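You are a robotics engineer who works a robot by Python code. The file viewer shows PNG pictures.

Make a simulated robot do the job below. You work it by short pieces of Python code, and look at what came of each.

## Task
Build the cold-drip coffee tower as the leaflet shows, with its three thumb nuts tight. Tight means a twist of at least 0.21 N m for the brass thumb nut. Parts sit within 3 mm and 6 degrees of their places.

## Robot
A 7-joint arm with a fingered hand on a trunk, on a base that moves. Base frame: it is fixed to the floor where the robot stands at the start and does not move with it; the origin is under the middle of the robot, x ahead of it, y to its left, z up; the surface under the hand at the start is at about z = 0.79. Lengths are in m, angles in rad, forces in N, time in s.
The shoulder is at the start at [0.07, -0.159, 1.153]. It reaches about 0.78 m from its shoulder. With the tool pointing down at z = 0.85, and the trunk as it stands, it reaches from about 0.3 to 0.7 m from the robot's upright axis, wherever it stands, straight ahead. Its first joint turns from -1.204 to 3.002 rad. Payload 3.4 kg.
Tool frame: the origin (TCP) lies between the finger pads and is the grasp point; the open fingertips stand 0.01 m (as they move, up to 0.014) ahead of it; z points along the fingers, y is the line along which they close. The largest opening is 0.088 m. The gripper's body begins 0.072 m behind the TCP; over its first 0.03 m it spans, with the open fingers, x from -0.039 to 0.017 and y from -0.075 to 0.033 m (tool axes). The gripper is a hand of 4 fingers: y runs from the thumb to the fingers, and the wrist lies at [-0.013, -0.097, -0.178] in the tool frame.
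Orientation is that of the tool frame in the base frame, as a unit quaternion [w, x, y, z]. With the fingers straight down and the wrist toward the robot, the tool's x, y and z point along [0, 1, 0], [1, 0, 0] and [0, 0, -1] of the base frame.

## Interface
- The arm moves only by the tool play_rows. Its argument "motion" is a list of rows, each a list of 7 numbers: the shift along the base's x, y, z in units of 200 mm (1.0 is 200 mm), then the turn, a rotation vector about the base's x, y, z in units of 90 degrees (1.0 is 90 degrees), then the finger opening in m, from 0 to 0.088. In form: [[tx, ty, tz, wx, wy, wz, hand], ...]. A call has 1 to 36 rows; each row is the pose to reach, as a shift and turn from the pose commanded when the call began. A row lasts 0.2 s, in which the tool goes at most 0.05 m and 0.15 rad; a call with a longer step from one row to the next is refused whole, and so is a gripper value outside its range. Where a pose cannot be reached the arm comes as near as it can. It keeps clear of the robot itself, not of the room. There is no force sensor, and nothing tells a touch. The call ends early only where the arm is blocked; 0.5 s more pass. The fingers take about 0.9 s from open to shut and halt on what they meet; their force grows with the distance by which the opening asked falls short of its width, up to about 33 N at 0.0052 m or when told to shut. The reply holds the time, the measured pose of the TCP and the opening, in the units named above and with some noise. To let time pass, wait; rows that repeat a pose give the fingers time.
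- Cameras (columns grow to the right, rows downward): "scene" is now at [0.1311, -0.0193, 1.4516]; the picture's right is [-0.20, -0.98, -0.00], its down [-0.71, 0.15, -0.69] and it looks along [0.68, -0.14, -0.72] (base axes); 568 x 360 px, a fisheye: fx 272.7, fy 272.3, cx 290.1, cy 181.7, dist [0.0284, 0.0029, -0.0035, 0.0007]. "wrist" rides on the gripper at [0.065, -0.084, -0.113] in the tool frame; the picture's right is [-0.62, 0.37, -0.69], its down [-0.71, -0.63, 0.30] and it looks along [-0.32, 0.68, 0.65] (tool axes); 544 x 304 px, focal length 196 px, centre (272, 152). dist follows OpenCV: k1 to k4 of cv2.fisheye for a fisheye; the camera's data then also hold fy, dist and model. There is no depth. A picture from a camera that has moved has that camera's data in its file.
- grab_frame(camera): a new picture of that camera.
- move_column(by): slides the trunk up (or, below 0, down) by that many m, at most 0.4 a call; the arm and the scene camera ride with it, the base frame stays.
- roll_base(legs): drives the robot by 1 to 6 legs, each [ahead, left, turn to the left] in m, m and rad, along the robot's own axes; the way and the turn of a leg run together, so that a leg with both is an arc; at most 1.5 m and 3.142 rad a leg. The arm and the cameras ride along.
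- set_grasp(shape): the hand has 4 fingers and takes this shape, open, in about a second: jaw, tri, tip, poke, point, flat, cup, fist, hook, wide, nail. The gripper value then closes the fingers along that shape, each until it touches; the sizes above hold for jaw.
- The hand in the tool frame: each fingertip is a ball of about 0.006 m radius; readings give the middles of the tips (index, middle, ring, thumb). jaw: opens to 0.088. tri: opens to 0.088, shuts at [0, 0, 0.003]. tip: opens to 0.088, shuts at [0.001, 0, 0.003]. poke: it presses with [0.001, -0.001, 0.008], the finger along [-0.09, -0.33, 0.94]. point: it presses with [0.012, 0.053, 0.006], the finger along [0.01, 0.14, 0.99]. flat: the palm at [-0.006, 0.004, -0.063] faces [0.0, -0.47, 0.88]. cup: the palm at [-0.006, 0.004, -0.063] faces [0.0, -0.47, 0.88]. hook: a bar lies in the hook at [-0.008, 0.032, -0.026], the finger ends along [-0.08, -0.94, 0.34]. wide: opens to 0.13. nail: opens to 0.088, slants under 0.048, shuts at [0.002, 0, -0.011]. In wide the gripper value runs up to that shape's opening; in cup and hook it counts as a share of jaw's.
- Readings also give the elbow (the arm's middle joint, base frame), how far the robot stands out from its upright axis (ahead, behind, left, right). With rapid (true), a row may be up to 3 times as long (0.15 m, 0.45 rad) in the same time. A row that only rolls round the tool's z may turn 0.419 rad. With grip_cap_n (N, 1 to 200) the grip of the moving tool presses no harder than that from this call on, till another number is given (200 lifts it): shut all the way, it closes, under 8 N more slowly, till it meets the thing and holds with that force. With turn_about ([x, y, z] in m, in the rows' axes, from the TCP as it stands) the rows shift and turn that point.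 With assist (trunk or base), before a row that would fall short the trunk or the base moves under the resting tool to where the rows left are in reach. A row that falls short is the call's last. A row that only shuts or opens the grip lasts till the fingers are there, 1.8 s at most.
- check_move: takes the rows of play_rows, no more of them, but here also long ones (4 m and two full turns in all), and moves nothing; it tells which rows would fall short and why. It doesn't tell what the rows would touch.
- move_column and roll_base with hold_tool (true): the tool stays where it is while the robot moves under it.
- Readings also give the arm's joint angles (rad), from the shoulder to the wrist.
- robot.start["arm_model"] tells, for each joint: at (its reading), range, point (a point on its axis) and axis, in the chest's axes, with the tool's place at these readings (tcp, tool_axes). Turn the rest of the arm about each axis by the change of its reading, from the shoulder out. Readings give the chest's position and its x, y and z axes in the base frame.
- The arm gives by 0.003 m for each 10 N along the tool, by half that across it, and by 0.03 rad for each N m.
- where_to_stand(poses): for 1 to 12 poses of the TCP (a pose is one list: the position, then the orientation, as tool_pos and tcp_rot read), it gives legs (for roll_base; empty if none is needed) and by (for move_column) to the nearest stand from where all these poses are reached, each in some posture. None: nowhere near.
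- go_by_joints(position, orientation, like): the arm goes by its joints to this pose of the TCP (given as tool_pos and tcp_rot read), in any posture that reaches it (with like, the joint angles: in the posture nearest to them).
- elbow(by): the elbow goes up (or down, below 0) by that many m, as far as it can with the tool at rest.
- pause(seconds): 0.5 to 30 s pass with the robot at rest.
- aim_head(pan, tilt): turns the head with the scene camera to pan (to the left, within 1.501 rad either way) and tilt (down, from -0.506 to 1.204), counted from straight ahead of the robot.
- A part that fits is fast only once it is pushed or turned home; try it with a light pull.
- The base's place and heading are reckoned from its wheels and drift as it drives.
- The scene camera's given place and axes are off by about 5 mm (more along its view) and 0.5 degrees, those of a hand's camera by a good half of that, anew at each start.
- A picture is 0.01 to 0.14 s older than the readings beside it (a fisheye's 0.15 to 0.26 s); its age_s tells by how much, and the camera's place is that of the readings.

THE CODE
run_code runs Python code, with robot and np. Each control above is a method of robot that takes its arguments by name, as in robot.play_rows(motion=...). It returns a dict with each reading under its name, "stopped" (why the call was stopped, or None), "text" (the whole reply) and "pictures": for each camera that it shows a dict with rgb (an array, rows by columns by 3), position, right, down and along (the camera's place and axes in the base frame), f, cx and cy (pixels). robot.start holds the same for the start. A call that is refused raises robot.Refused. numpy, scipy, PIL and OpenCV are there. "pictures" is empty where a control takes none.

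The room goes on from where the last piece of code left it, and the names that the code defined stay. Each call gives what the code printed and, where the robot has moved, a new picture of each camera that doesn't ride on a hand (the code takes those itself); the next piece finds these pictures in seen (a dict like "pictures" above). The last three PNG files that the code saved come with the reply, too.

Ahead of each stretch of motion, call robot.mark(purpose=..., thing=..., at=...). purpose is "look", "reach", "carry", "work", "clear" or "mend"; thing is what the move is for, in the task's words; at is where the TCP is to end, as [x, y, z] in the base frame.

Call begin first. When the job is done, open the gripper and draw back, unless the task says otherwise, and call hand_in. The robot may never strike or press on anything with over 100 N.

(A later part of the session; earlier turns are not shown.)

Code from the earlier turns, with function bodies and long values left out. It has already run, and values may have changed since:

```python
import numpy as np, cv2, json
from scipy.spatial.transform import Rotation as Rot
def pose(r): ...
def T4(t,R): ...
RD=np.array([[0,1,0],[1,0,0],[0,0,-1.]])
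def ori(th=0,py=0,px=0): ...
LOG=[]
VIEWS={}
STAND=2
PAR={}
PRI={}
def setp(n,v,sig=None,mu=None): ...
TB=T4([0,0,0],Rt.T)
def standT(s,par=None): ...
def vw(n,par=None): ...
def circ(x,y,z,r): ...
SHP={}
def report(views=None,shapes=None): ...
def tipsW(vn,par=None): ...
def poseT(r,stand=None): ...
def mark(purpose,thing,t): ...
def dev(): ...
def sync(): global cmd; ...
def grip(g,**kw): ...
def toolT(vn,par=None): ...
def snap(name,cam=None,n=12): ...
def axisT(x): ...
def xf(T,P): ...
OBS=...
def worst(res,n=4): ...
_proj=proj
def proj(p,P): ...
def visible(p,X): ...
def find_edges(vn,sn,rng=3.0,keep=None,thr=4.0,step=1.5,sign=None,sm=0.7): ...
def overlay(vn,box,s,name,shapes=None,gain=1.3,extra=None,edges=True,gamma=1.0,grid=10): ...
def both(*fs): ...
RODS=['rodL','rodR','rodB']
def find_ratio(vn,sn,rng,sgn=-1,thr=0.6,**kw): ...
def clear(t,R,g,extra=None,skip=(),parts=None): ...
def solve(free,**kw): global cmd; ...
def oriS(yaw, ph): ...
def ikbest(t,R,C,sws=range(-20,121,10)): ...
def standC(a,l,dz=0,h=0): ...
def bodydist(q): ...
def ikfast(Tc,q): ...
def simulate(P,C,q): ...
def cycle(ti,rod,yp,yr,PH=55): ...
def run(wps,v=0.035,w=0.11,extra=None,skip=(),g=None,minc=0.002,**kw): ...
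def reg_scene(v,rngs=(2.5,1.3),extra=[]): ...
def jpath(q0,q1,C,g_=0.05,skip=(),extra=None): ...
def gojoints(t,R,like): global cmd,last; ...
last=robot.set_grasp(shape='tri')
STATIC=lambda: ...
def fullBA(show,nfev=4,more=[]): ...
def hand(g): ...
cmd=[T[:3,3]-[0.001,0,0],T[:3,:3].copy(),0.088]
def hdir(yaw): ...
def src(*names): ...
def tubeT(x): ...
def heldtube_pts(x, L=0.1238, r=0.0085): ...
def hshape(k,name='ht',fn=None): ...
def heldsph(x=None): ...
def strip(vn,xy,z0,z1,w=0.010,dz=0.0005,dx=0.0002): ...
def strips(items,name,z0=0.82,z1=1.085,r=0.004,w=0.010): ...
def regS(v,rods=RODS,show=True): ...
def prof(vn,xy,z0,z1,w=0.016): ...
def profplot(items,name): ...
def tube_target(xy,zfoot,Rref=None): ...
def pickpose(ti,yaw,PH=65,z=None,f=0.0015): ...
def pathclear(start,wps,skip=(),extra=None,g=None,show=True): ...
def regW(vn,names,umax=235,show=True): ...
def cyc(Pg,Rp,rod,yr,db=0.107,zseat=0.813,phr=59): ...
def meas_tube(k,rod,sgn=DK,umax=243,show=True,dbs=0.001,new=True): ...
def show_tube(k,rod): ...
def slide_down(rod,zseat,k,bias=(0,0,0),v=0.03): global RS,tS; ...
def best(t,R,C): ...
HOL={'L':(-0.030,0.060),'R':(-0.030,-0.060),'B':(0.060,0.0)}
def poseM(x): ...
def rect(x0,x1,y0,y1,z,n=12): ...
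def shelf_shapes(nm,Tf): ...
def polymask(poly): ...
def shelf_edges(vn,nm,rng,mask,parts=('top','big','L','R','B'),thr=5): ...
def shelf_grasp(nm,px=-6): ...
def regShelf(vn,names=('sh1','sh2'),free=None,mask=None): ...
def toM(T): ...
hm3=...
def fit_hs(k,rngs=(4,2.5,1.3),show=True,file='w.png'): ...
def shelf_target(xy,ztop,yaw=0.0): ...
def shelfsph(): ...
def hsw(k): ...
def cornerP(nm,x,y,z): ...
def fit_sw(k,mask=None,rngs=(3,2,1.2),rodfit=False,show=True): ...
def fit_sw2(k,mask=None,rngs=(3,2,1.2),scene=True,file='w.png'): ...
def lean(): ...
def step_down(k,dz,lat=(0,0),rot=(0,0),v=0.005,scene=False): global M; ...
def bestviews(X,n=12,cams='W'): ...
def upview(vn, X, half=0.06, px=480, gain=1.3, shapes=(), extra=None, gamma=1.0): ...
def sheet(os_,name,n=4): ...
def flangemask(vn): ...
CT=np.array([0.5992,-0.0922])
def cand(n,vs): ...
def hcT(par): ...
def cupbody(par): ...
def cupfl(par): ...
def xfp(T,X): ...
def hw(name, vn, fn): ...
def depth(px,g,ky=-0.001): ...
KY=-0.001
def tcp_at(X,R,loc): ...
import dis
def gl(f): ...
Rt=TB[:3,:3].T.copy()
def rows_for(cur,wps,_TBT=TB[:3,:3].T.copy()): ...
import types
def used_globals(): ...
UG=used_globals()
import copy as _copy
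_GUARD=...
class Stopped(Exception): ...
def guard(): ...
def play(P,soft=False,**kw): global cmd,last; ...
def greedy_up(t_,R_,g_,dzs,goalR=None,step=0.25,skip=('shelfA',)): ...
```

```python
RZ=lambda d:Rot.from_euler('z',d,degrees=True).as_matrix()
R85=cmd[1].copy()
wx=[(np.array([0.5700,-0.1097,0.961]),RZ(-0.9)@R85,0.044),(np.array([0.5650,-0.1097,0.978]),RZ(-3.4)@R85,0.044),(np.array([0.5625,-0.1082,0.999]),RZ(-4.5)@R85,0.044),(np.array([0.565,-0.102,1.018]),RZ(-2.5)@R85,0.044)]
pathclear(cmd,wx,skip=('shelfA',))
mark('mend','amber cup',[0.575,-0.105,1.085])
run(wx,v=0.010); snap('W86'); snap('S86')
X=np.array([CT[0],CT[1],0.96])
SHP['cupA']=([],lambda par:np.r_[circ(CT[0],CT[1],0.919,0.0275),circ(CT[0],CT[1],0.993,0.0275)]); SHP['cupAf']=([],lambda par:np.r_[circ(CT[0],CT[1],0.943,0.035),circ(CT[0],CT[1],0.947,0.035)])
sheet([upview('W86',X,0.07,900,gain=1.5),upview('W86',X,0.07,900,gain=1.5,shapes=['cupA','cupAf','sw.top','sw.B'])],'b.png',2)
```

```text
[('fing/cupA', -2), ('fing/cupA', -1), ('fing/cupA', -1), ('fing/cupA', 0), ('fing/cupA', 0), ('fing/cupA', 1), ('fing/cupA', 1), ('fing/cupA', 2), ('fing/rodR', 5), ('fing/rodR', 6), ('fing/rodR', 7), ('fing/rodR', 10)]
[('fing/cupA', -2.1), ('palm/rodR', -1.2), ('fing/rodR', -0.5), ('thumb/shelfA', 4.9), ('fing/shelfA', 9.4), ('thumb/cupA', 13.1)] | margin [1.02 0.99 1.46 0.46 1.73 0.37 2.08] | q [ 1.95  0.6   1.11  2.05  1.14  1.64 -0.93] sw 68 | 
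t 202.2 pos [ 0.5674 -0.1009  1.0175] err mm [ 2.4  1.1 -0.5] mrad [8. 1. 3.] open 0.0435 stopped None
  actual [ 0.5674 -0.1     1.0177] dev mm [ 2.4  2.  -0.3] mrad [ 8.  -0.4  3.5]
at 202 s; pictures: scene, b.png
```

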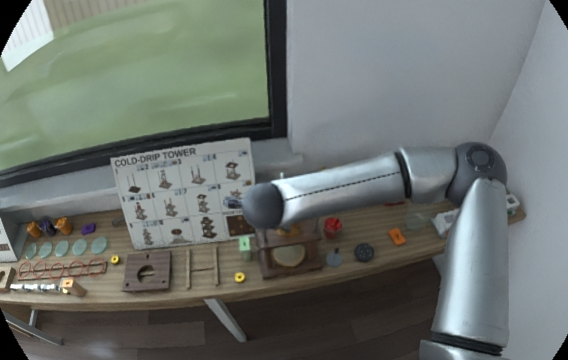

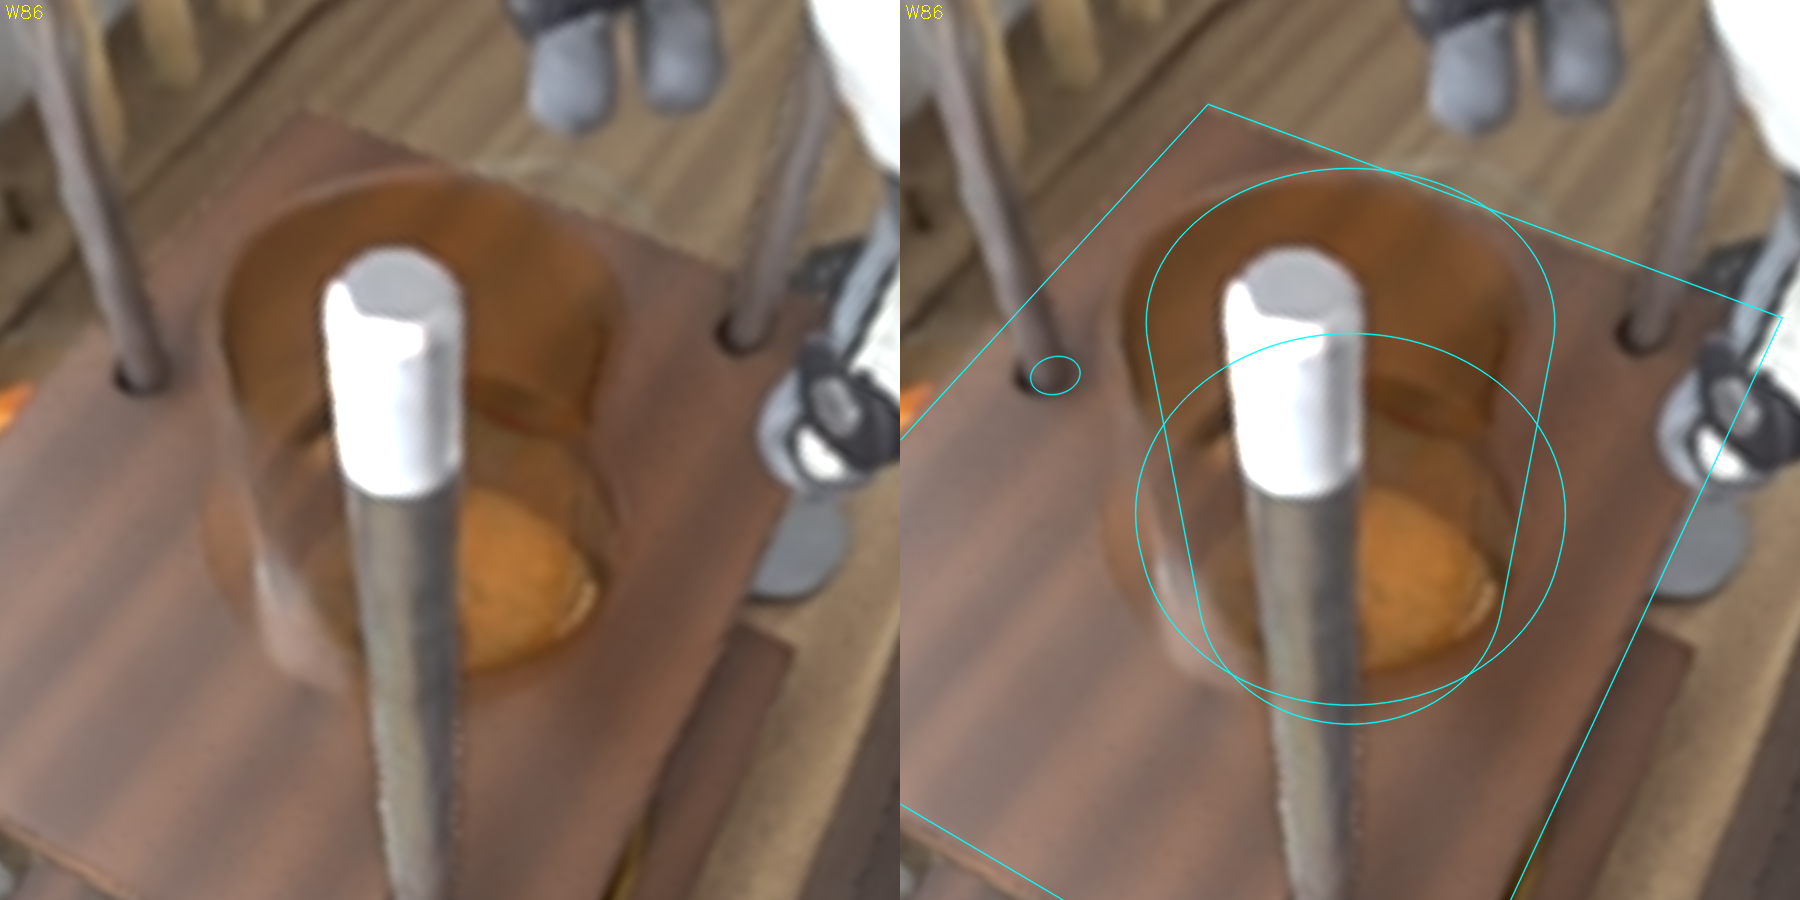

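```python
sync()
def zlimf(vn,rod,z0,z1):
    v_=vw(vn); a_,b_=proj(v_,np.r_[PAR[rod][:2],z0]),proj(v_,np.r_[PAR[rod][:2],z1]); d_=(b_-a_)/np.linalg.norm(b_-a_)**2
    return lambda e,n:((e-a_)@d_>0)&((e-a_)@d_<1)
def hullmask(vn,shapes,m=2.0):
    v_=vw(vn); hs_=[cv2.convexHull(_proj(v_,X_[visible(v_,X_)]).astype(np.float32)) for X_ in (SHP[s_][1](PAR) for s_ in shapes) if visible(v_,X_).sum()>2]
    return lambda e,n: np.array([all(cv2.pointPolygonTest(h_,(float(x),float(y)),True)<-m for h_ in hs_) for x,y in e],bool)
for rd in RODS: SHP['up'+rd]=([rd],lambda par,rd=rd:np.r_[circ(*par[rd][:2],0.943,0.004),circ(*par[rd][:2],1.0712,0.004)])
def regT(vn,rods=RODS,occ=('cupA','cupAf'),z0=0.95,z1=1.05,rngs=(3.5,2,1.2),mask=None,show=True,sig=(.002,.003)):
    mask=mask or hm3
    setp('n_'+vn,PAR['n_'+vn],[sig[0]]*3+[sig[1]]*3,mu=[0]*6)
    for rng in rngs:
        for rd in rods: find_edges(vn,rd,rng,keep=both(mask,zlimf(vn,rd,z0,z1)),thr=4)
        om=hullmask(vn,list(occ)+['up'+r_ for r_ in RODS])
        cam_=vw(vn)['position']
        # only the shelf edges whose side face is hidden
        v_=vw(vn); M_=poseM(PAR['sw']); d_=PAR['shd']; cs_=xf(M_,np.array([[d_[0],-d_[2],0],[d_[1],-d_[2],0],[d_[1],d_[2],0],[d_[0],d_[2],0]]))
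        find_edges(vn,'sw.box',rng,keep=both(mask,om),thr=4,step=2.0)
        for k_ in HOL: 
            find_edges(vn,'sw.'+k_,min(rng,2.5),keep=both(mask,hullmask(vn,['uprod'+k_],0.3)),thr=8,sign=(1,1,1),step=1.0,sm=0.3)
        solve(['n_'+vn],views=[vn],shapes=list(rods)+['sw.box','sw.L','sw.R','sw.B'],show=False)
    if show: report(views=[vn]); print('n',(PAR['n_'+vn]*1000).round(1),'tool',toolT(vn)[:3,3].round(4),'tool-cmd',((toolT(vn)[:3,3]-VIEWS[vn]['cmd'][0])*1000).round(1))
regT('W86')
overlay('W86',(90,60,320,260),7,'a.png',shapes=['sw.box','sw.L','sw.B','sw.R','rodL','rodB','rodR','cupA','cupAf'],gain=1.6);
```

```text
actual [ 0.5674 -0.1     1.0177] dev mm [ 2.4  2.  -0.3] mrad [ 8.  -0.4  3.5]
('W86', 'rodL') 92 mean -0.37 mad 0.39; ('W86', 'rodR') 3 mean 0.40 mad 0.40; ('W86', 'rodB') 100 mean 0.00 mad 0.34; ('W86', 'sw.box') 207 mean -0.09 mad 0.36; ('W86', 'sw.L') 23 mean 0.62 mad 0.62; ('W86', 'sw.B') 15 mean 0.28 mad 0.28; 
n [ 0.8 -0.8  0.6 -6.   2.5 -8.2] tool [ 0.567  -0.1013  1.0184] tool-cmd [2.  0.7 0.4]
at 202 s; pictures: a.png
```

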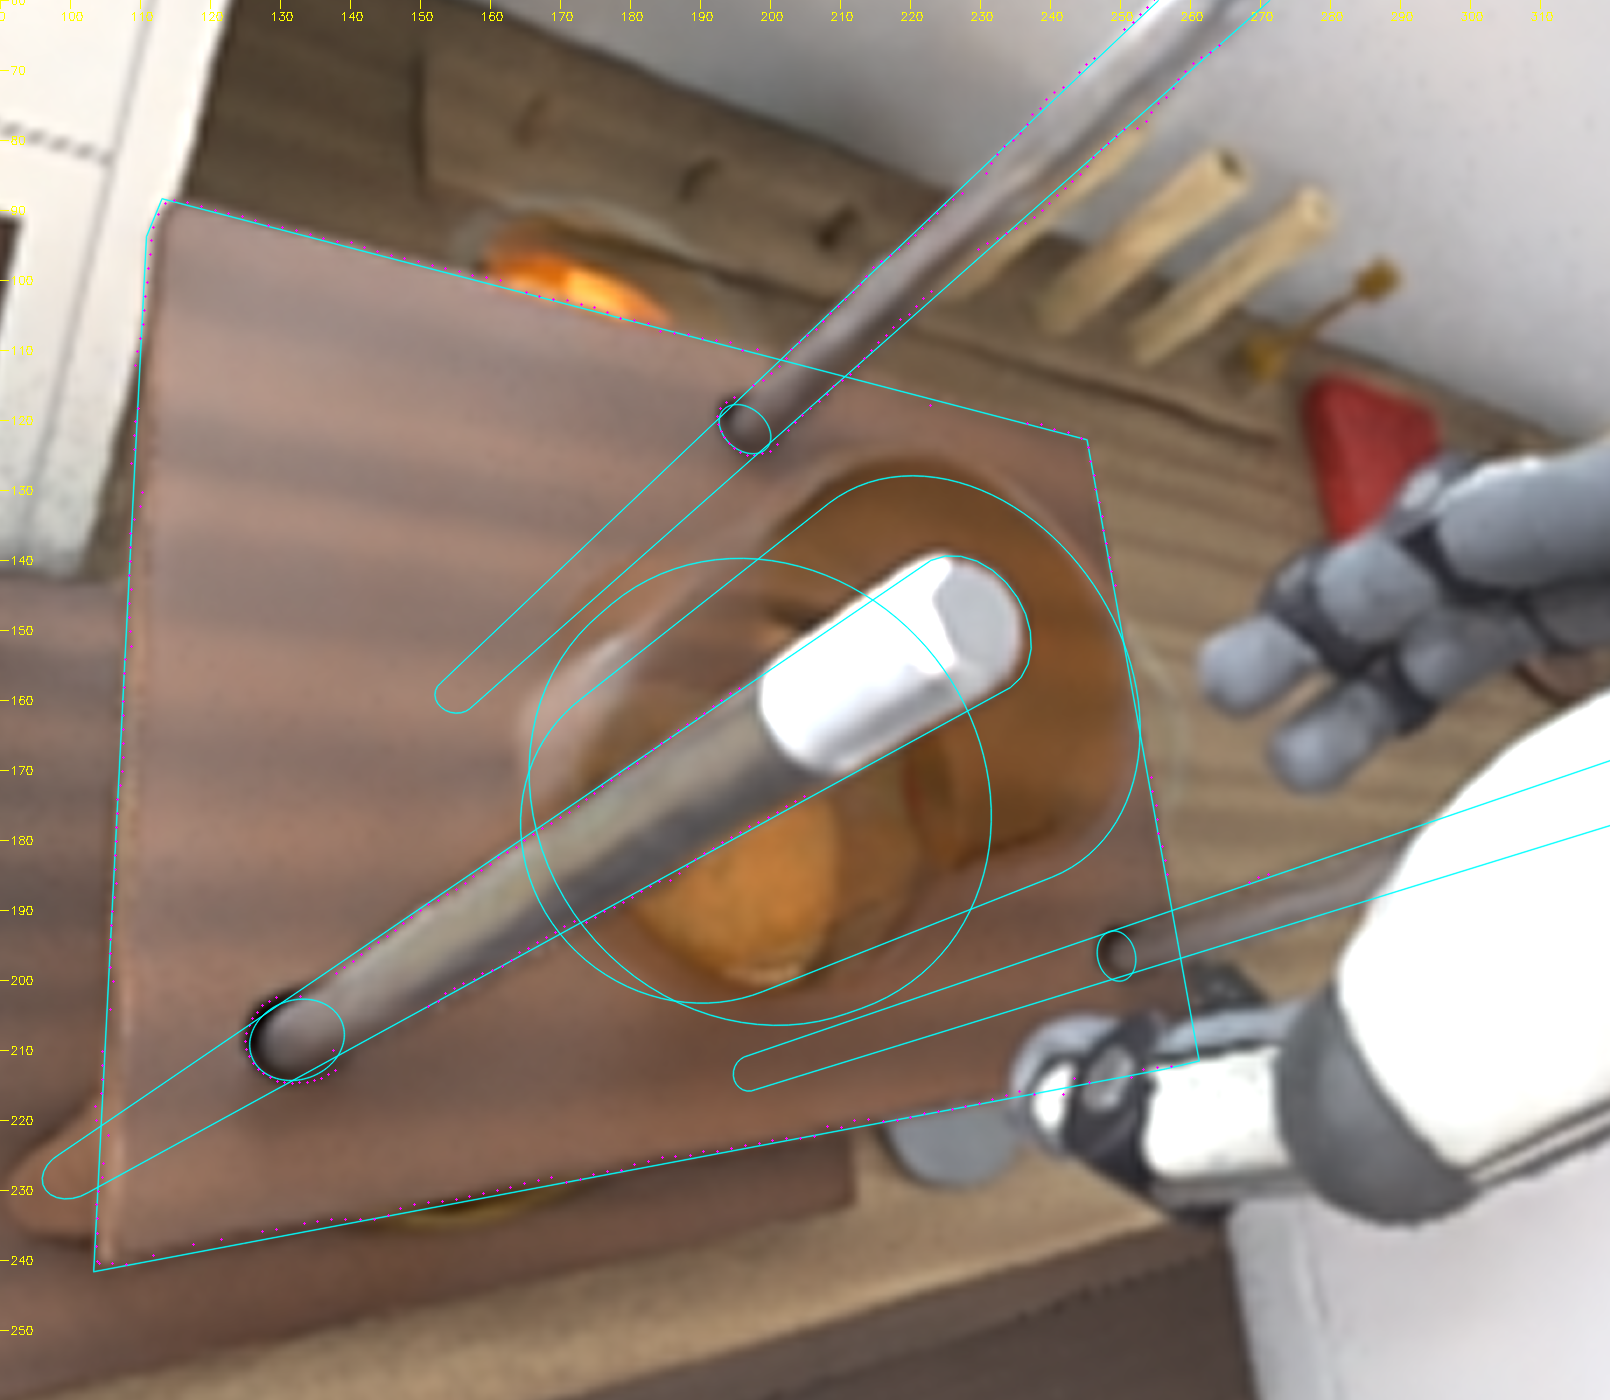

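```python
setp('cA',[CT[0]+0.0025,CT[1]+0.001,0.919,0,0],[.004,.004,.001,.002,.002])
setp('cupd',[0.027,0.074,0.0345,0.024,0.028],[.0005,.001,.001,.0005,.001])
SHP['cupA']=(['cA','cupd'],lambda par:xfp(axisT(par['cA']),cupbody(par))); SHP['cupAf']=(['cA','cupd'],lambda par:xfp(axisT(par['cA']),cupfl(par)))
def fit_cupA(vn,rngs=(3,2,1.5),free=('cA',),file='a.png',mask=None):
    mask=mask or hm3
    for rng in rngs:
        rm=hullmask(vn,['up'+r_ for r_ in RODS],2.5)
        find_ratio(vn,'cupA',rng,sgn=1,keep=both(mask,rm,hullmask(vn,['cupAf'],1)),thr=2)
        find_ratio(vn,'cupAf',rng,sgn=1,keep=both(mask,rm,hullmask(vn,['cupA'],1)),thr=1.5)
        solve(list(free),views=[vn],shapes=['cupA','cupAf'],show=False)
    report(views=[vn],shapes=['cupA','cupAf']); print('cup off mm',((PAR['cA'][:2]-CT)*1000).round(1),PAR['cA'][2:].round(4),PAR['cupd'].round(4))
    if file:
        u_=proj(vw(vn),np.r_[CT,0.965]).astype(int); overlay(vn,(u_[0]-70,u_[1]-60,u_[0]+70,u_[1]+60),10,file,shapes=['cupA','cupAf'],gain=1.8)
fit_cupA('W86',free=('cA','cupd'))
```

```text
('W86', 'cupA') 71 mean -0.10 mad 0.32; ('W86', 'cupAf') 49 mean 0.07 mad 0.38; 
cup off mm [3.6 0.9] [ 0.9189  0.0014 -0.002 ] [0.0263 0.0738 0.0352 0.0242 0.0286]
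at 202 s; pictures: a.png
```

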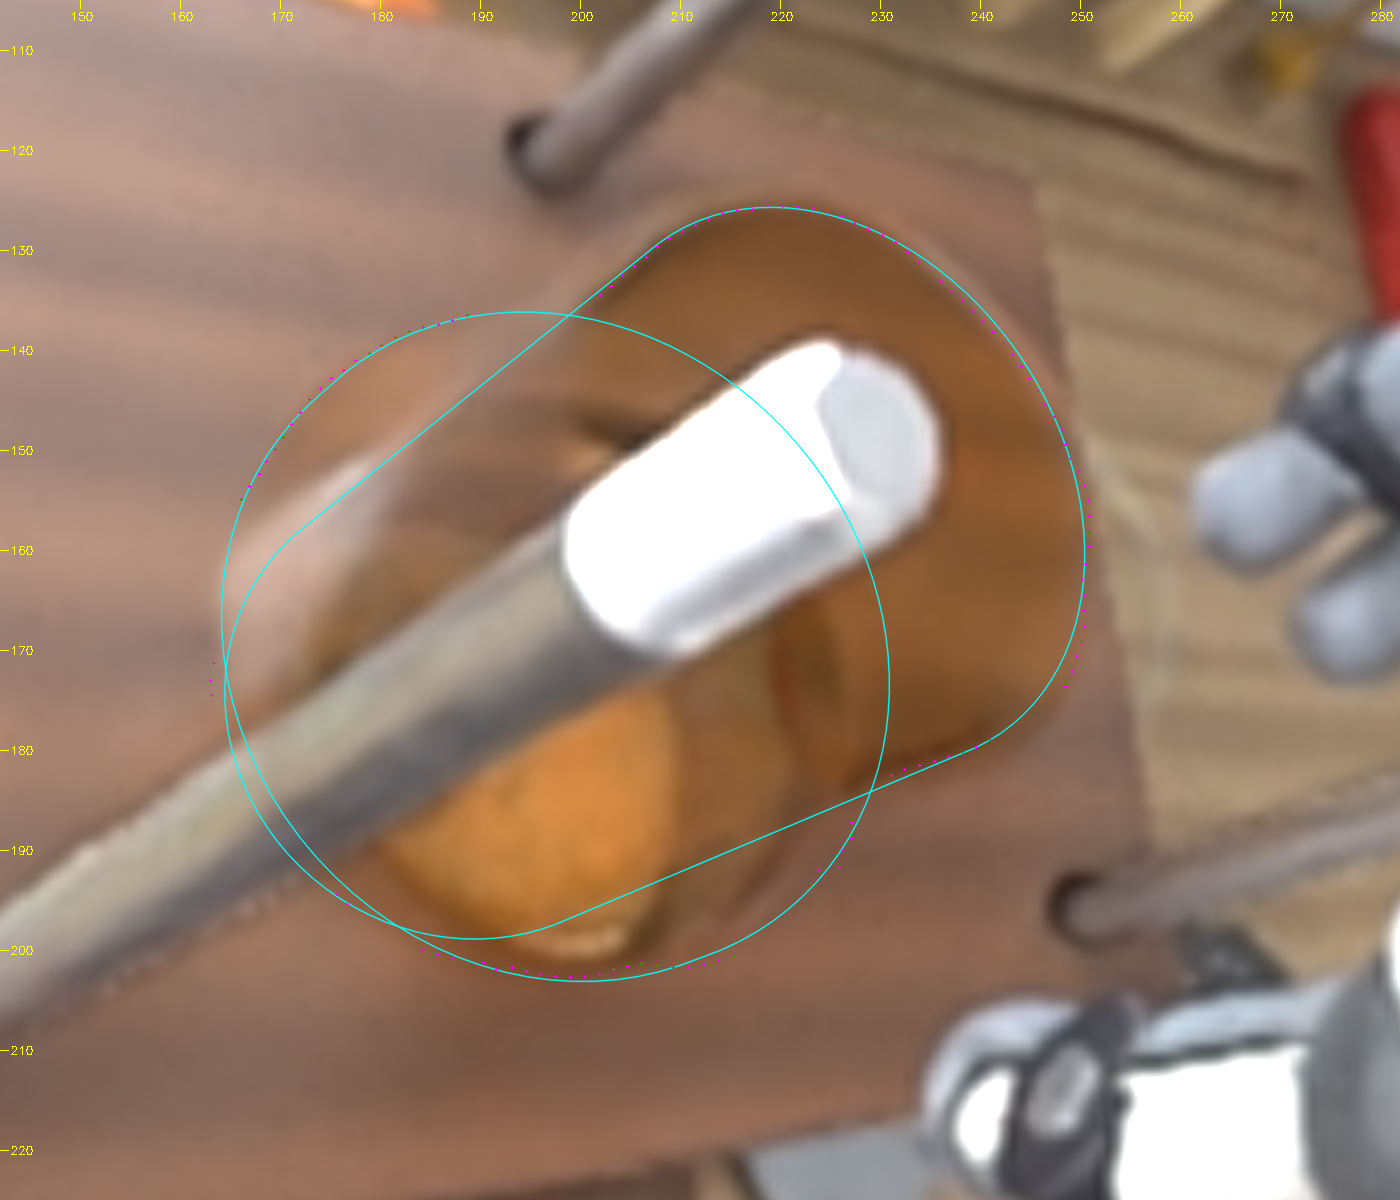

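```python
Rq=ori(-28); OBS['cupA'][:2]=PAR['cA'][:2]
tc=np.r_[PAR['cA'][:2],0]-Rq@np.array([0,-0.001,0])+[0,0.001,0]
wx=[(np.array([0.582,-0.097,1.026]),ori(-36),0.06),(tc+[0,0,1.014],Rq,0.070),(tc+[0,0,0.985],Rq,0.070)]
pathclear(cmd,wx)
mark('mend','amber cup',tc+[0,0,0.985])
run(wx,v=0.016); snap('W87')
regT('W87'); fit_cupA('W87')
```

```text
[('fing/rodR', 10), ('fing/rodR', 11), ('fing/rodR', 13), ('fing/rodR', 16), ('palm/rodR', 19), ('fing/rodB', 21), ('fing/rodB', 15), ('fing/rodB', 9), ('fing/rodB', 6), ('fing/rodB', 6), ('fing/rodB', 6), ('fing/rodB', 6), ('thumb/cupA', 5), ('thumb/cupA', 4)]
[('thumb/cupA', 3.8), ('fing/rodB', 6.0), ('fing/cupA', 8.5), ('fing/rodR', 10.5), ('palm/rodR', 12.5), ('palm/rodL', 18.9)] | margin [1.   1.01 1.44 0.47 1.69 0.41 1.72] | q [ 1.88  0.63  1.07  1.93  1.05  1.35 -1.24] sw 68 | 
t 203.8 pos [ 0.6052 -0.0915  0.9856] err mm [ 1.6 -0.7  0.6] mrad [-3.  0.  1.] open 0.0708 stopped None
  actual [ 0.6045 -0.0913  0.9844] dev mm [ 0.8 -0.5 -0.6] mrad [-2.4 -0.5  1.7]
('W87', 'rodL') 118 mean -0.14 mad 0.51; ('W87', 'rodR') 83 mean -0.45 mad 0.57; ('W87', 'rodB') 129 mean -0.09 mad 0.32; ('W87', 'sw.box') 206 mean -0.21 mad 0.40; ('W87', 'sw.L') 22 mean 0.37 mad 0.37; ('W87', 'sw.B') 15 mean 0.27 mad 0.27; 
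n [ 2.6 -0.2  1.  -7.9 -6.6 -9.1] tool [ 0.6039 -0.0934  0.9849] tool-cmd [ 0.2 -2.7 -0.1]
('W87', 'cupA') 23 mean -0.13 mad 0.14; ('W87', 'cupAf') 37 mean 0.06 mad 0.31; 
cup off mm [4.  0.4] [ 9.187e-01  9.000e-04 -2.300e-03] [0.0263 0.0738 0.0352 0.0242 0.0286]
at 204 s; pictures: scene, a.png
```

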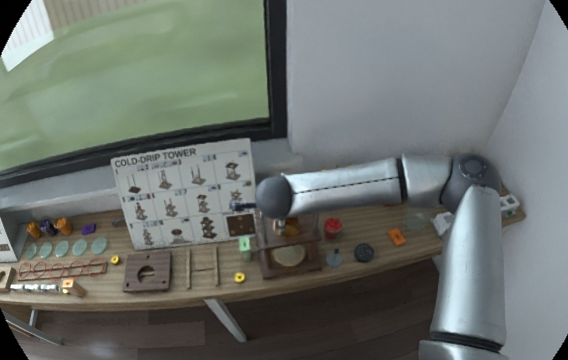

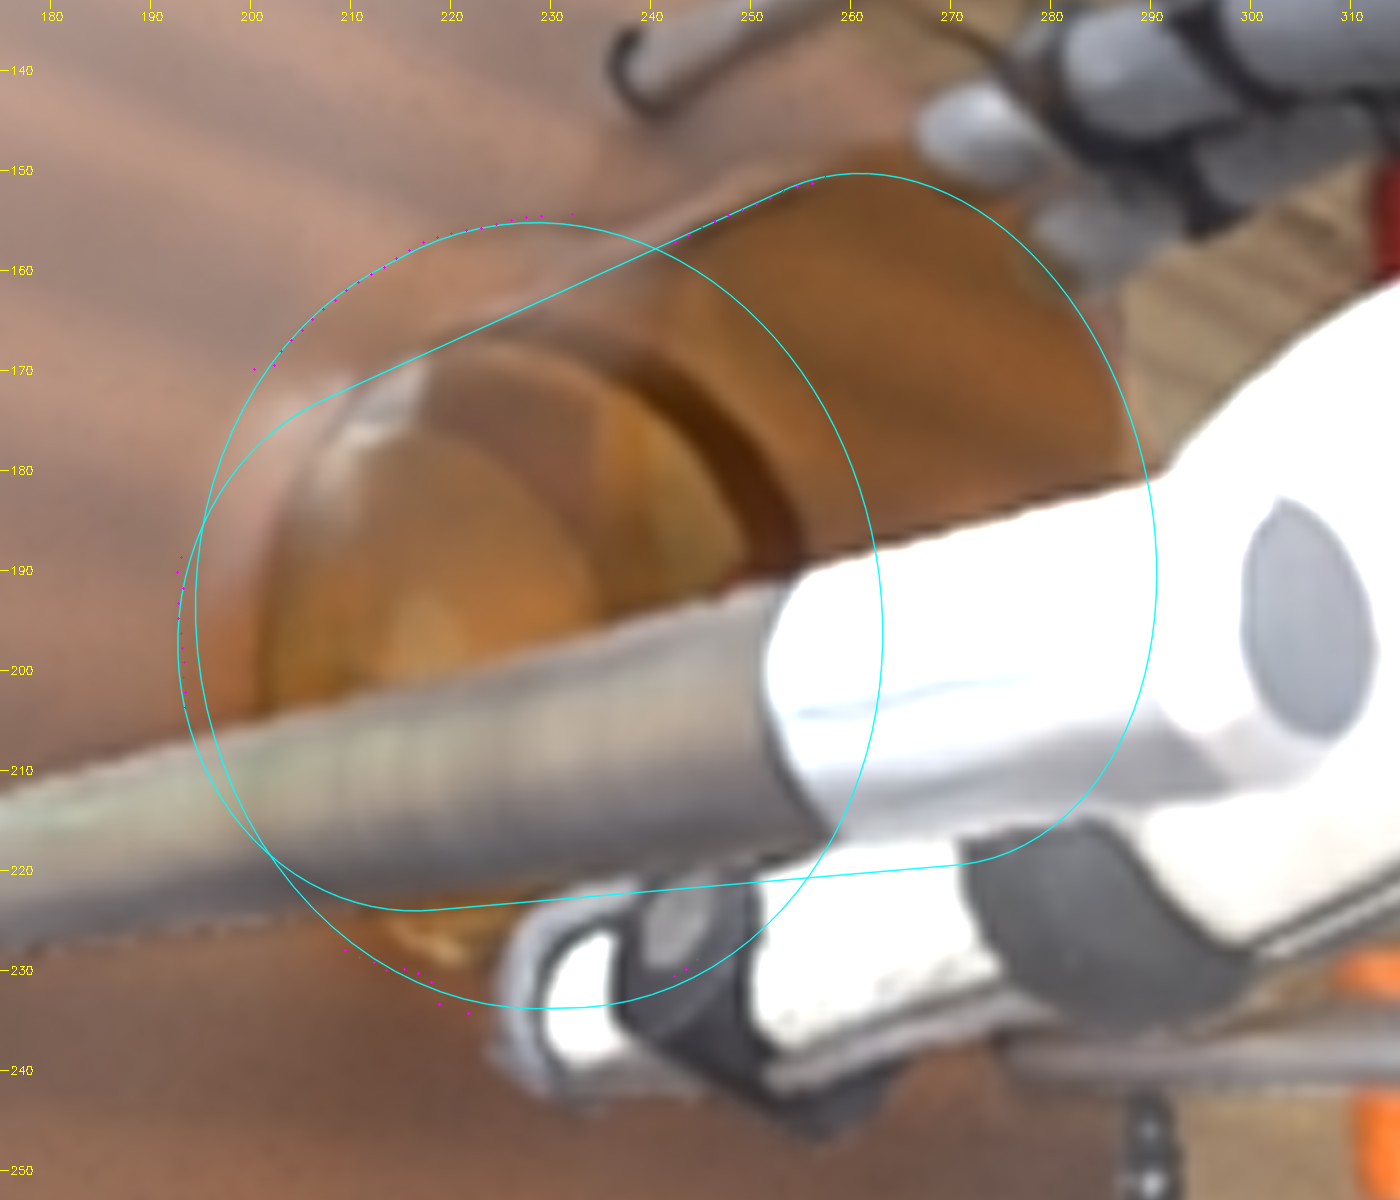

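```python
grip(0.0,grip_cap_n=8); snap('W88'); print(last['fingertips'])
PAR['n_W88']=PAR['n_W87'].copy(); regT('W88'); fit_cupA('W88',rngs=(4,3,2,1.5))
```

```text
t 205.4 pos [ 0.6053 -0.0916  0.9857] err mm [ 1.6 -0.8  0.7] mrad [-1.  2.  1.] open 0.0521 stopped None
[[0.007, 0.0265, 0.0031], [-0.0075, 0.027, 0.0023], [-0.0201, -0.0057, -0.0471], [-0.0006, -0.038, 0.0016]]
('W88', 'rodL') 123 mean -0.12 mad 0.35; ('W88', 'rodR') 64 mean -0.31 mad 0.37; ('W88', 'rodB') 130 mean -0.02 mad 0.25; ('W88', 'sw.box') 218 mean -0.21 mad 0.40; ('W88', 'sw.L') 24 mean 0.57 mad 0.57; ('W88', 'sw.B') 10 mean 0.20 mad 0.20; 
n [ 1.9  0.2  1.  -4.3 -2.1 -6. ] tool [ 0.604  -0.0936  0.9848] tool-cmd [ 0.4 -2.9 -0.2]
('W88', 'cupA') 13 mean -0.12 mad 0.12; ('W88', 'cupAf') 42 mean 0.08 mad 0.31; 
cup off mm [2.4 0.6] [ 9.176e-01 -4.000e-04  8.000e-04] [0.0263 0.0738 0.0352 0.0242 0.0286]
at 205 s; pictures: scene, a.png
```

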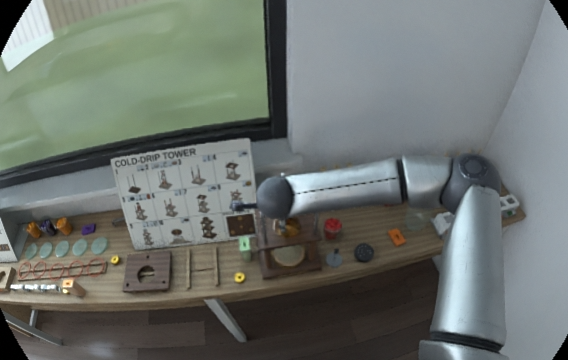

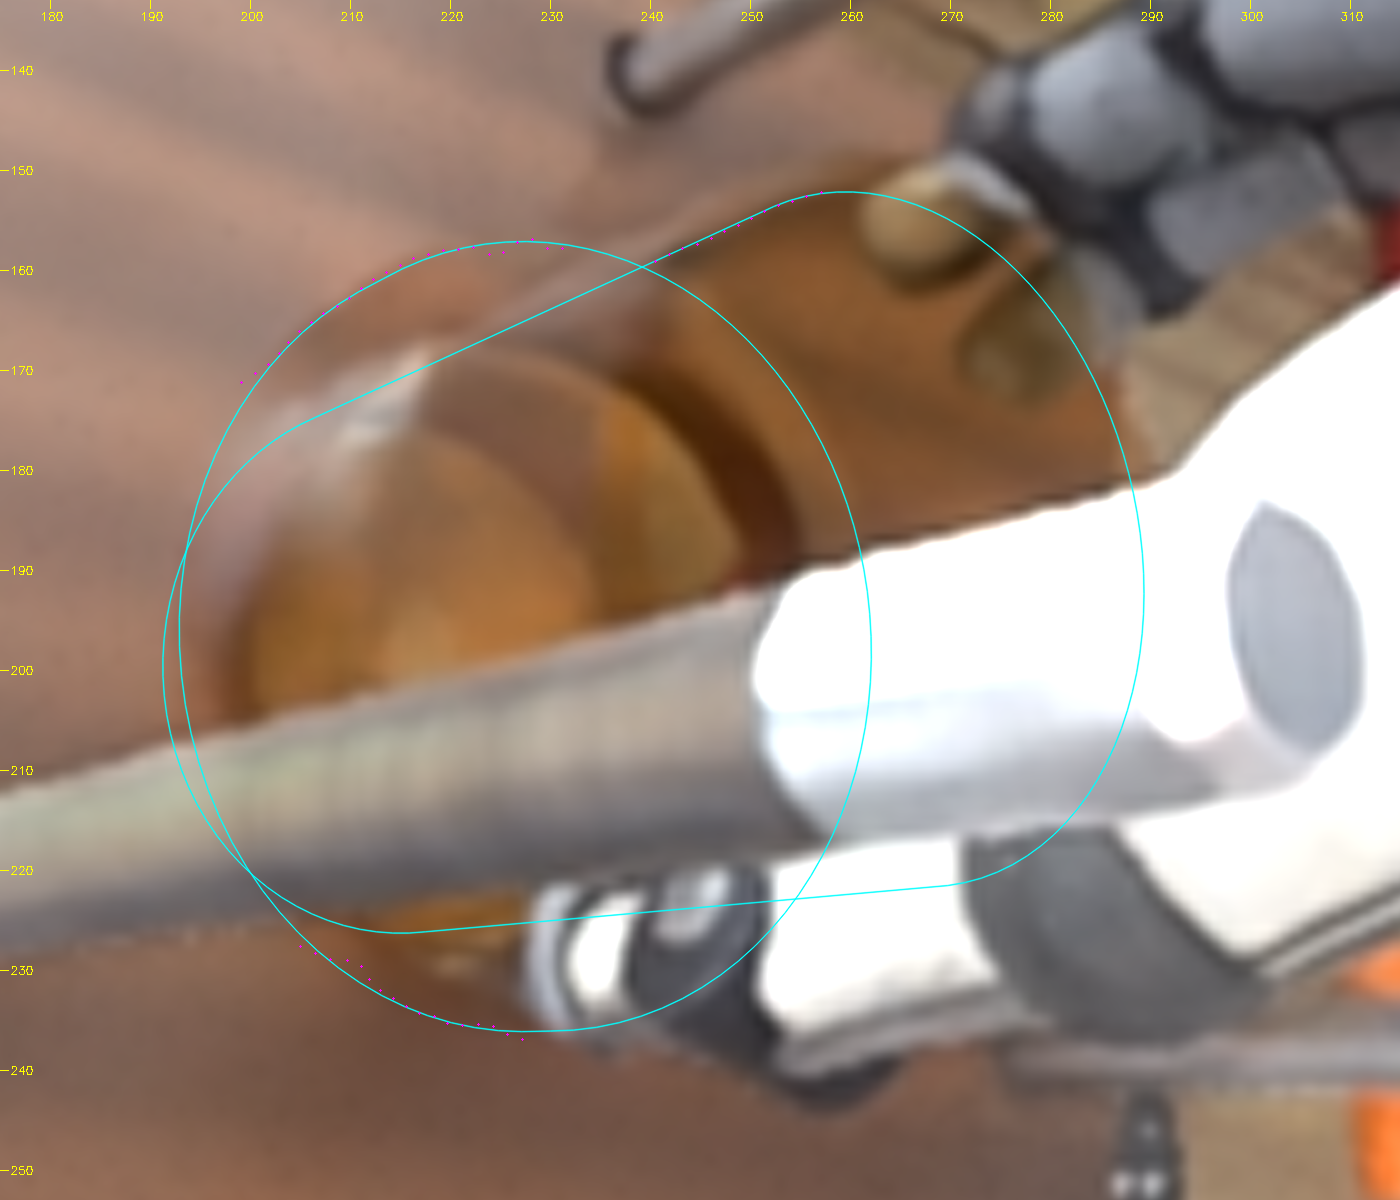

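```python
play([(cmd[0]+[-0.0019,-0.0009,0.0],cmd[1],0.0)]); dev(); snap('W89'); print(last['fingertips'])
PAR['n_W89']=PAR['n_W88'].copy(); regT('W89'); PRI['cA'][1][2]=0.0003; fit_cupA('W89',rngs=(4,3,2,1.5))
```

```text
t 206.2 pos [ 0.6016 -0.0931  0.9841] err mm [-0.2 -1.5 -0.9] mrad [-1.  2.  1.] open 0.0498 stopped None
  actual [ 0.6018 -0.0931  0.9838] dev mm [-0.  -1.4 -1.2] mrad [-1.8  0.3  0.3]
[[0.0069, 0.0275, 0.0036], [-0.0071, 0.0259, 0.003], [-0.0205, -0.0061, -0.0521], [0.0002, -0.0365, 0.002]]
('W89', 'rodL') 126 mean -0.21 mad 0.27; ('W89', 'rodR') 53 mean -0.16 mad 0.45; ('W89', 'rodB') 120 mean -0.16 mad 0.28; ('W89', 'sw.box') 210 mean -0.14 mad 0.43; ('W89', 'sw.L') 24 mean 0.55 mad 0.55; ('W89', 'sw.R') 7 mean 0.15 mad 0.31; ('W89', 'sw.B') 15 mean 0.27 mad 0.27; 
n [ 0.8 -0.3 -0.4 -2.3  1.2 -4.1] tool [ 0.6015 -0.0937  0.9848] tool-cmd [-0.3 -2.  -0.2]
('W89', 'cupA') 21 mean -0.35 mad 0.35; ('W89', 'cupAf') 44 mean 0.31 mad 0.53; 
cup off mm [0.2 0.9] [ 9.189e-01 -8.000e-04  2.000e-04] [0.0263 0.0738 0.0352 0.0242 0.0286]
at 206 s; pictures: scene, a.png
```

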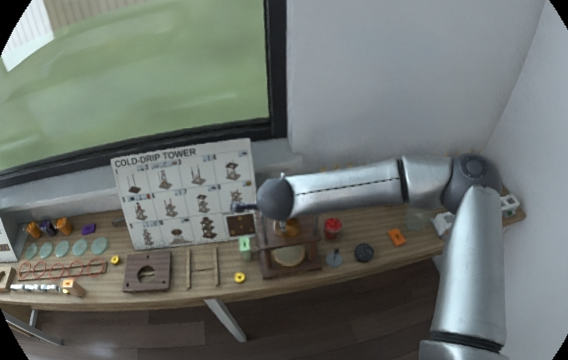

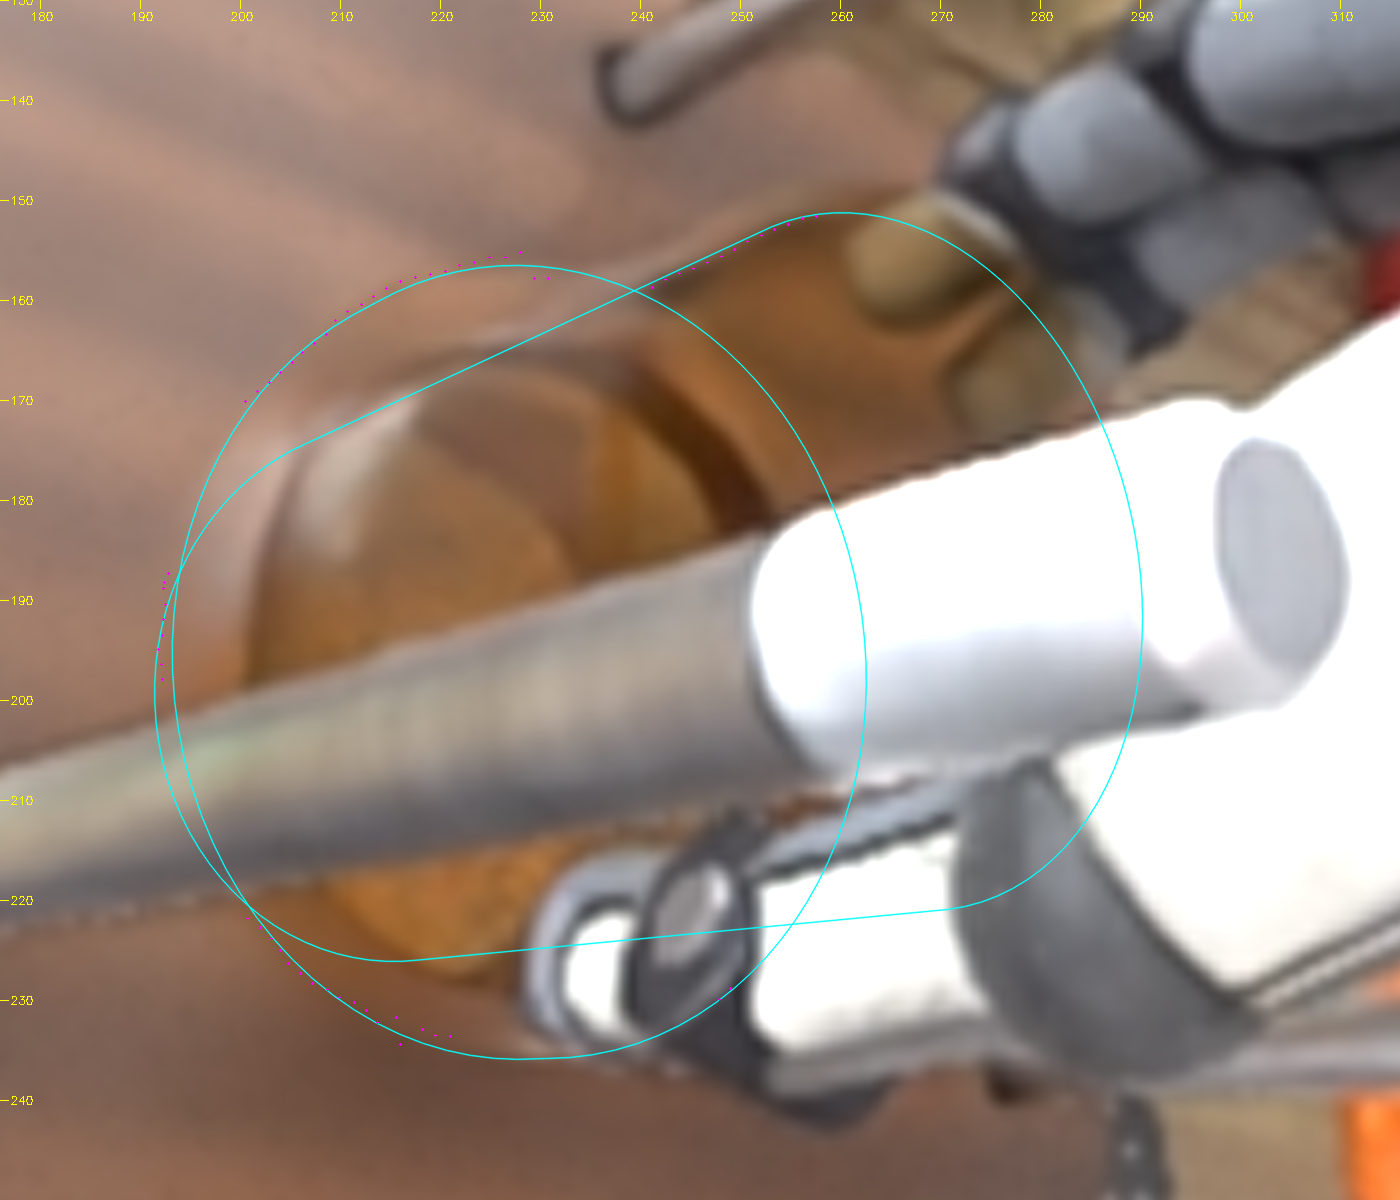

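```python
OBS['cupA'][:2]=CT
R_t=ori(-15,0,-12); P_k=tcp_at([0.5590,-0.2183,0.8472],R_t,[0,KY,0.003])
t_0=cmd[0].copy()
mark('clear','amber cup',[0.599,-0.099,1.06])
grip(0.070)
wr=[(t_0+[-0.001,0,0.025],Rq,0.070),(np.array([0.598,-0.097,1.055]),ori(-26,0,-2),0.058)]
pathclear(cmd,wr); run(wr,v=0.03); snap('W90')
regT('W90'); fit_cupA('W90',rngs=(4,3,2,1.5))
```

```text
t 207.6 pos [ 0.6016 -0.0924  0.9855] err mm [-0.1 -0.7  0.5] mrad [-1.  2.  1.] open 0.0697 stopped None
[('thumb/cupA', 4), ('thumb/cupA', 5), ('thumb/cupA', 8), ('fing/rodB', 8), ('fing/rodB', 9), ('fing/rodB', 9), ('fing/rodB', 10), ('fing/rodB', 10), ('fing/rodB', 11), ('fing/rodB', 12), ('fing/rodB', 14), ('fing/rodB', 16)]
[('thumb/cupA', 3.5), ('fing/rodB', 8.0), ('fing/cupA', 9.7), ('palm/rodL', 22.2), ('palm/rodB', 23.0), ('palm/rodR', 23.5)] | margin [0.96 1.04 1.42 0.52 1.72 0.58 1.65] | q [ 2.01  0.69  1.15  1.99  1.14  1.42 -1.35] sw 70 | 
t 209.0 pos [ 0.5973 -0.0962  1.0563] err mm [-0.7  0.8  1.3] mrad [-8.  3. -4.] open 0.0581 stopped None
  actual [ 0.5966 -0.097   1.0554] dev mm [-1.4  0.   0.4] mrad [-6.3  1.8 -3.4]
('W90', 'rodL') 54 mean -0.24 mad 0.26; ('W90', 'rodR') 68 mean -0.37 mad 0.42; ('W90', 'rodB') 72 mean 0.10 mad 0.12; ('W90', 'sw.box') 214 mean -0.15 mad 0.35; ('W90', 'sw.L') 21 mean 0.50 mad 0.50; ('W90', 'sw.R') 10 mean 0.34 mad 0.35; ('W90', 'sw.B') 14 mean 0.41 mad 0.41; 
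n [ 1.  -0.8  0.3 -2.2  1.4 -6.8] tool [ 0.5971 -0.098   1.0563] tool-cmd [-0.9 -1.   1.3]
('W90', 'cupA') 53 mean 0.15 mad 0.29; ('W90', 'cupAf') 65 mean 0.19 mad 0.24; 
cup off mm [0.3 1.4] [ 9.194e-01 -1.000e-04  1.400e-03] [0.0263 0.0738 0.0352 0.0242 0.0286]
at 209 s; pictures: scene, a.png
```

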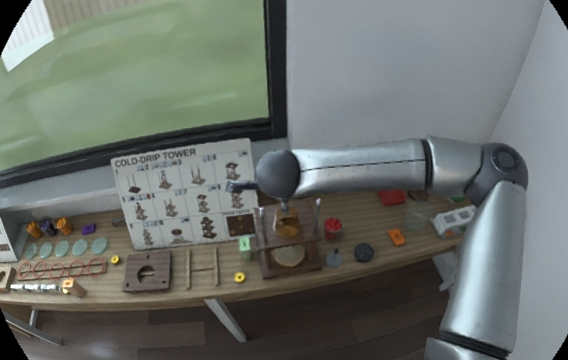

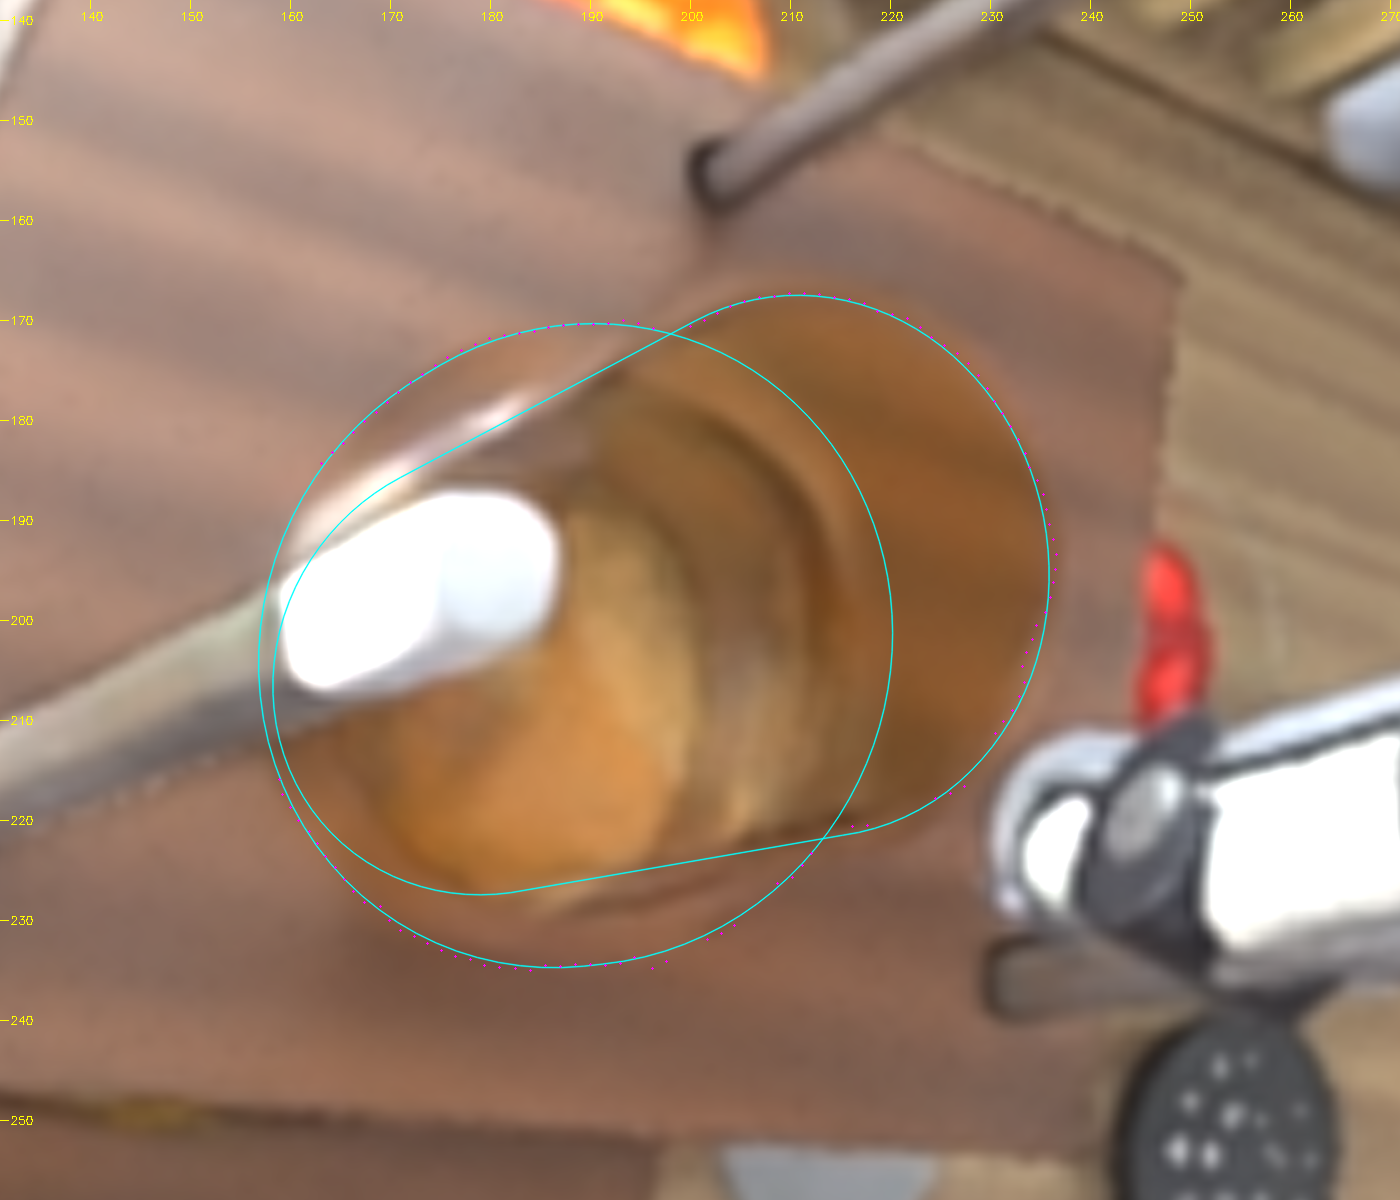

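```python
def shift_stand(dx,dy):
    global cmd
    PAR['st%d'%STAND][:2]+=[dx,dy]; cmd=[cmd[0]+[dx,dy,0],cmd[1],cmd[2]]
shift_stand(0,-0.001)
for v_ in ('W86','W87','W88','W89','W90'): pass
wr=[(np.array([0.594,-0.112,1.09]),ori(-24,0,-5),0.05),(np.array([0.580,-0.165,1.106]),ori(-21,0,-8),0.04),(P_k+[0,-0.006,0.19],ori(-16,0,-11),0.030),(P_k+[0,0,0.07],R_t,0.028),(P_k+[0,0,0.02],R_t,0.028)]
pathclear(cmd,wr)
mark('reach','filter disc',P_k)
run(wr); snap('W91'); snap('S91')
overlay('W91',(170,110,330,260),8,'a.png',shapes=['knob','tdisc'],gain=1.4);
X=np.array([CT[0],CT[1],0.90])
sheet([upview('S91',X,0.12,900,gain=1.5),upview('W91',[CT[0],CT[1],0.87],0.09,900,gain=1.5)],'b.png',2)
```

```text
[('fing/rodB', 18), ('fing/rodB', 23), ('fing/rodB', 30), ('fing/rodB', 39), ('thumb/rodR', 34), ('thumb/rodR', 27), ('thumb/rodR', 23), ('thumb/rodR', 23), ('thumb/rodR', 24), ('thumb/rodR', 26), ('thumb/rodR', 30), ('thumb/rodR', 35), ('thumb/rodR', 42), ('thumb/rodR', 50), ('thumb/rodR', 56), ('thumb/rodR', 59), ('thumb/rodR', 59), ('palm/rodR', 56), ('palm/rodR', 52), ('palm/rodR', 49), ('palm/rodR', 48), ('palm/rodR', 48), ('thumb/shelfA', 44), ('thumb/shelfA', 41), ('thumb/shelfA', 39), ('thumb/shelfA', 38), ('thumb/shelfA', 37), ('thumb/shelfA', 34), ('thumb/tamper', 32), ('thumb/tamper', 21), ('thumb/tamper', 11)]
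[('thumb/tamper', 11.1), ('fing/rodB', 18.1), ('fing/tamper', 19.6), ('thumb/rodR', 22.7), ('fing/berry', 27.5), ('palm/shelfA', 28.4)] | margin [0.78 1.1  1.42 0.19 1.71 0.57 1.33] | q [ 1.64  1.08  0.81  2.11  0.18  1.07 -1.18] sw 67 | 
t 211.9 pos [ 0.5601 -0.218   0.8725] err mm [0.8 0.4 2.2] mrad [-2. -6.  3.] open 0.0279 stopped None
  actual [ 0.5593 -0.2188  0.8718] dev mm [-0.  -0.4  1.4] mrad [-2.4 -6.1  3.5]
at 212 s; pictures: scene, a.png, b.png
```

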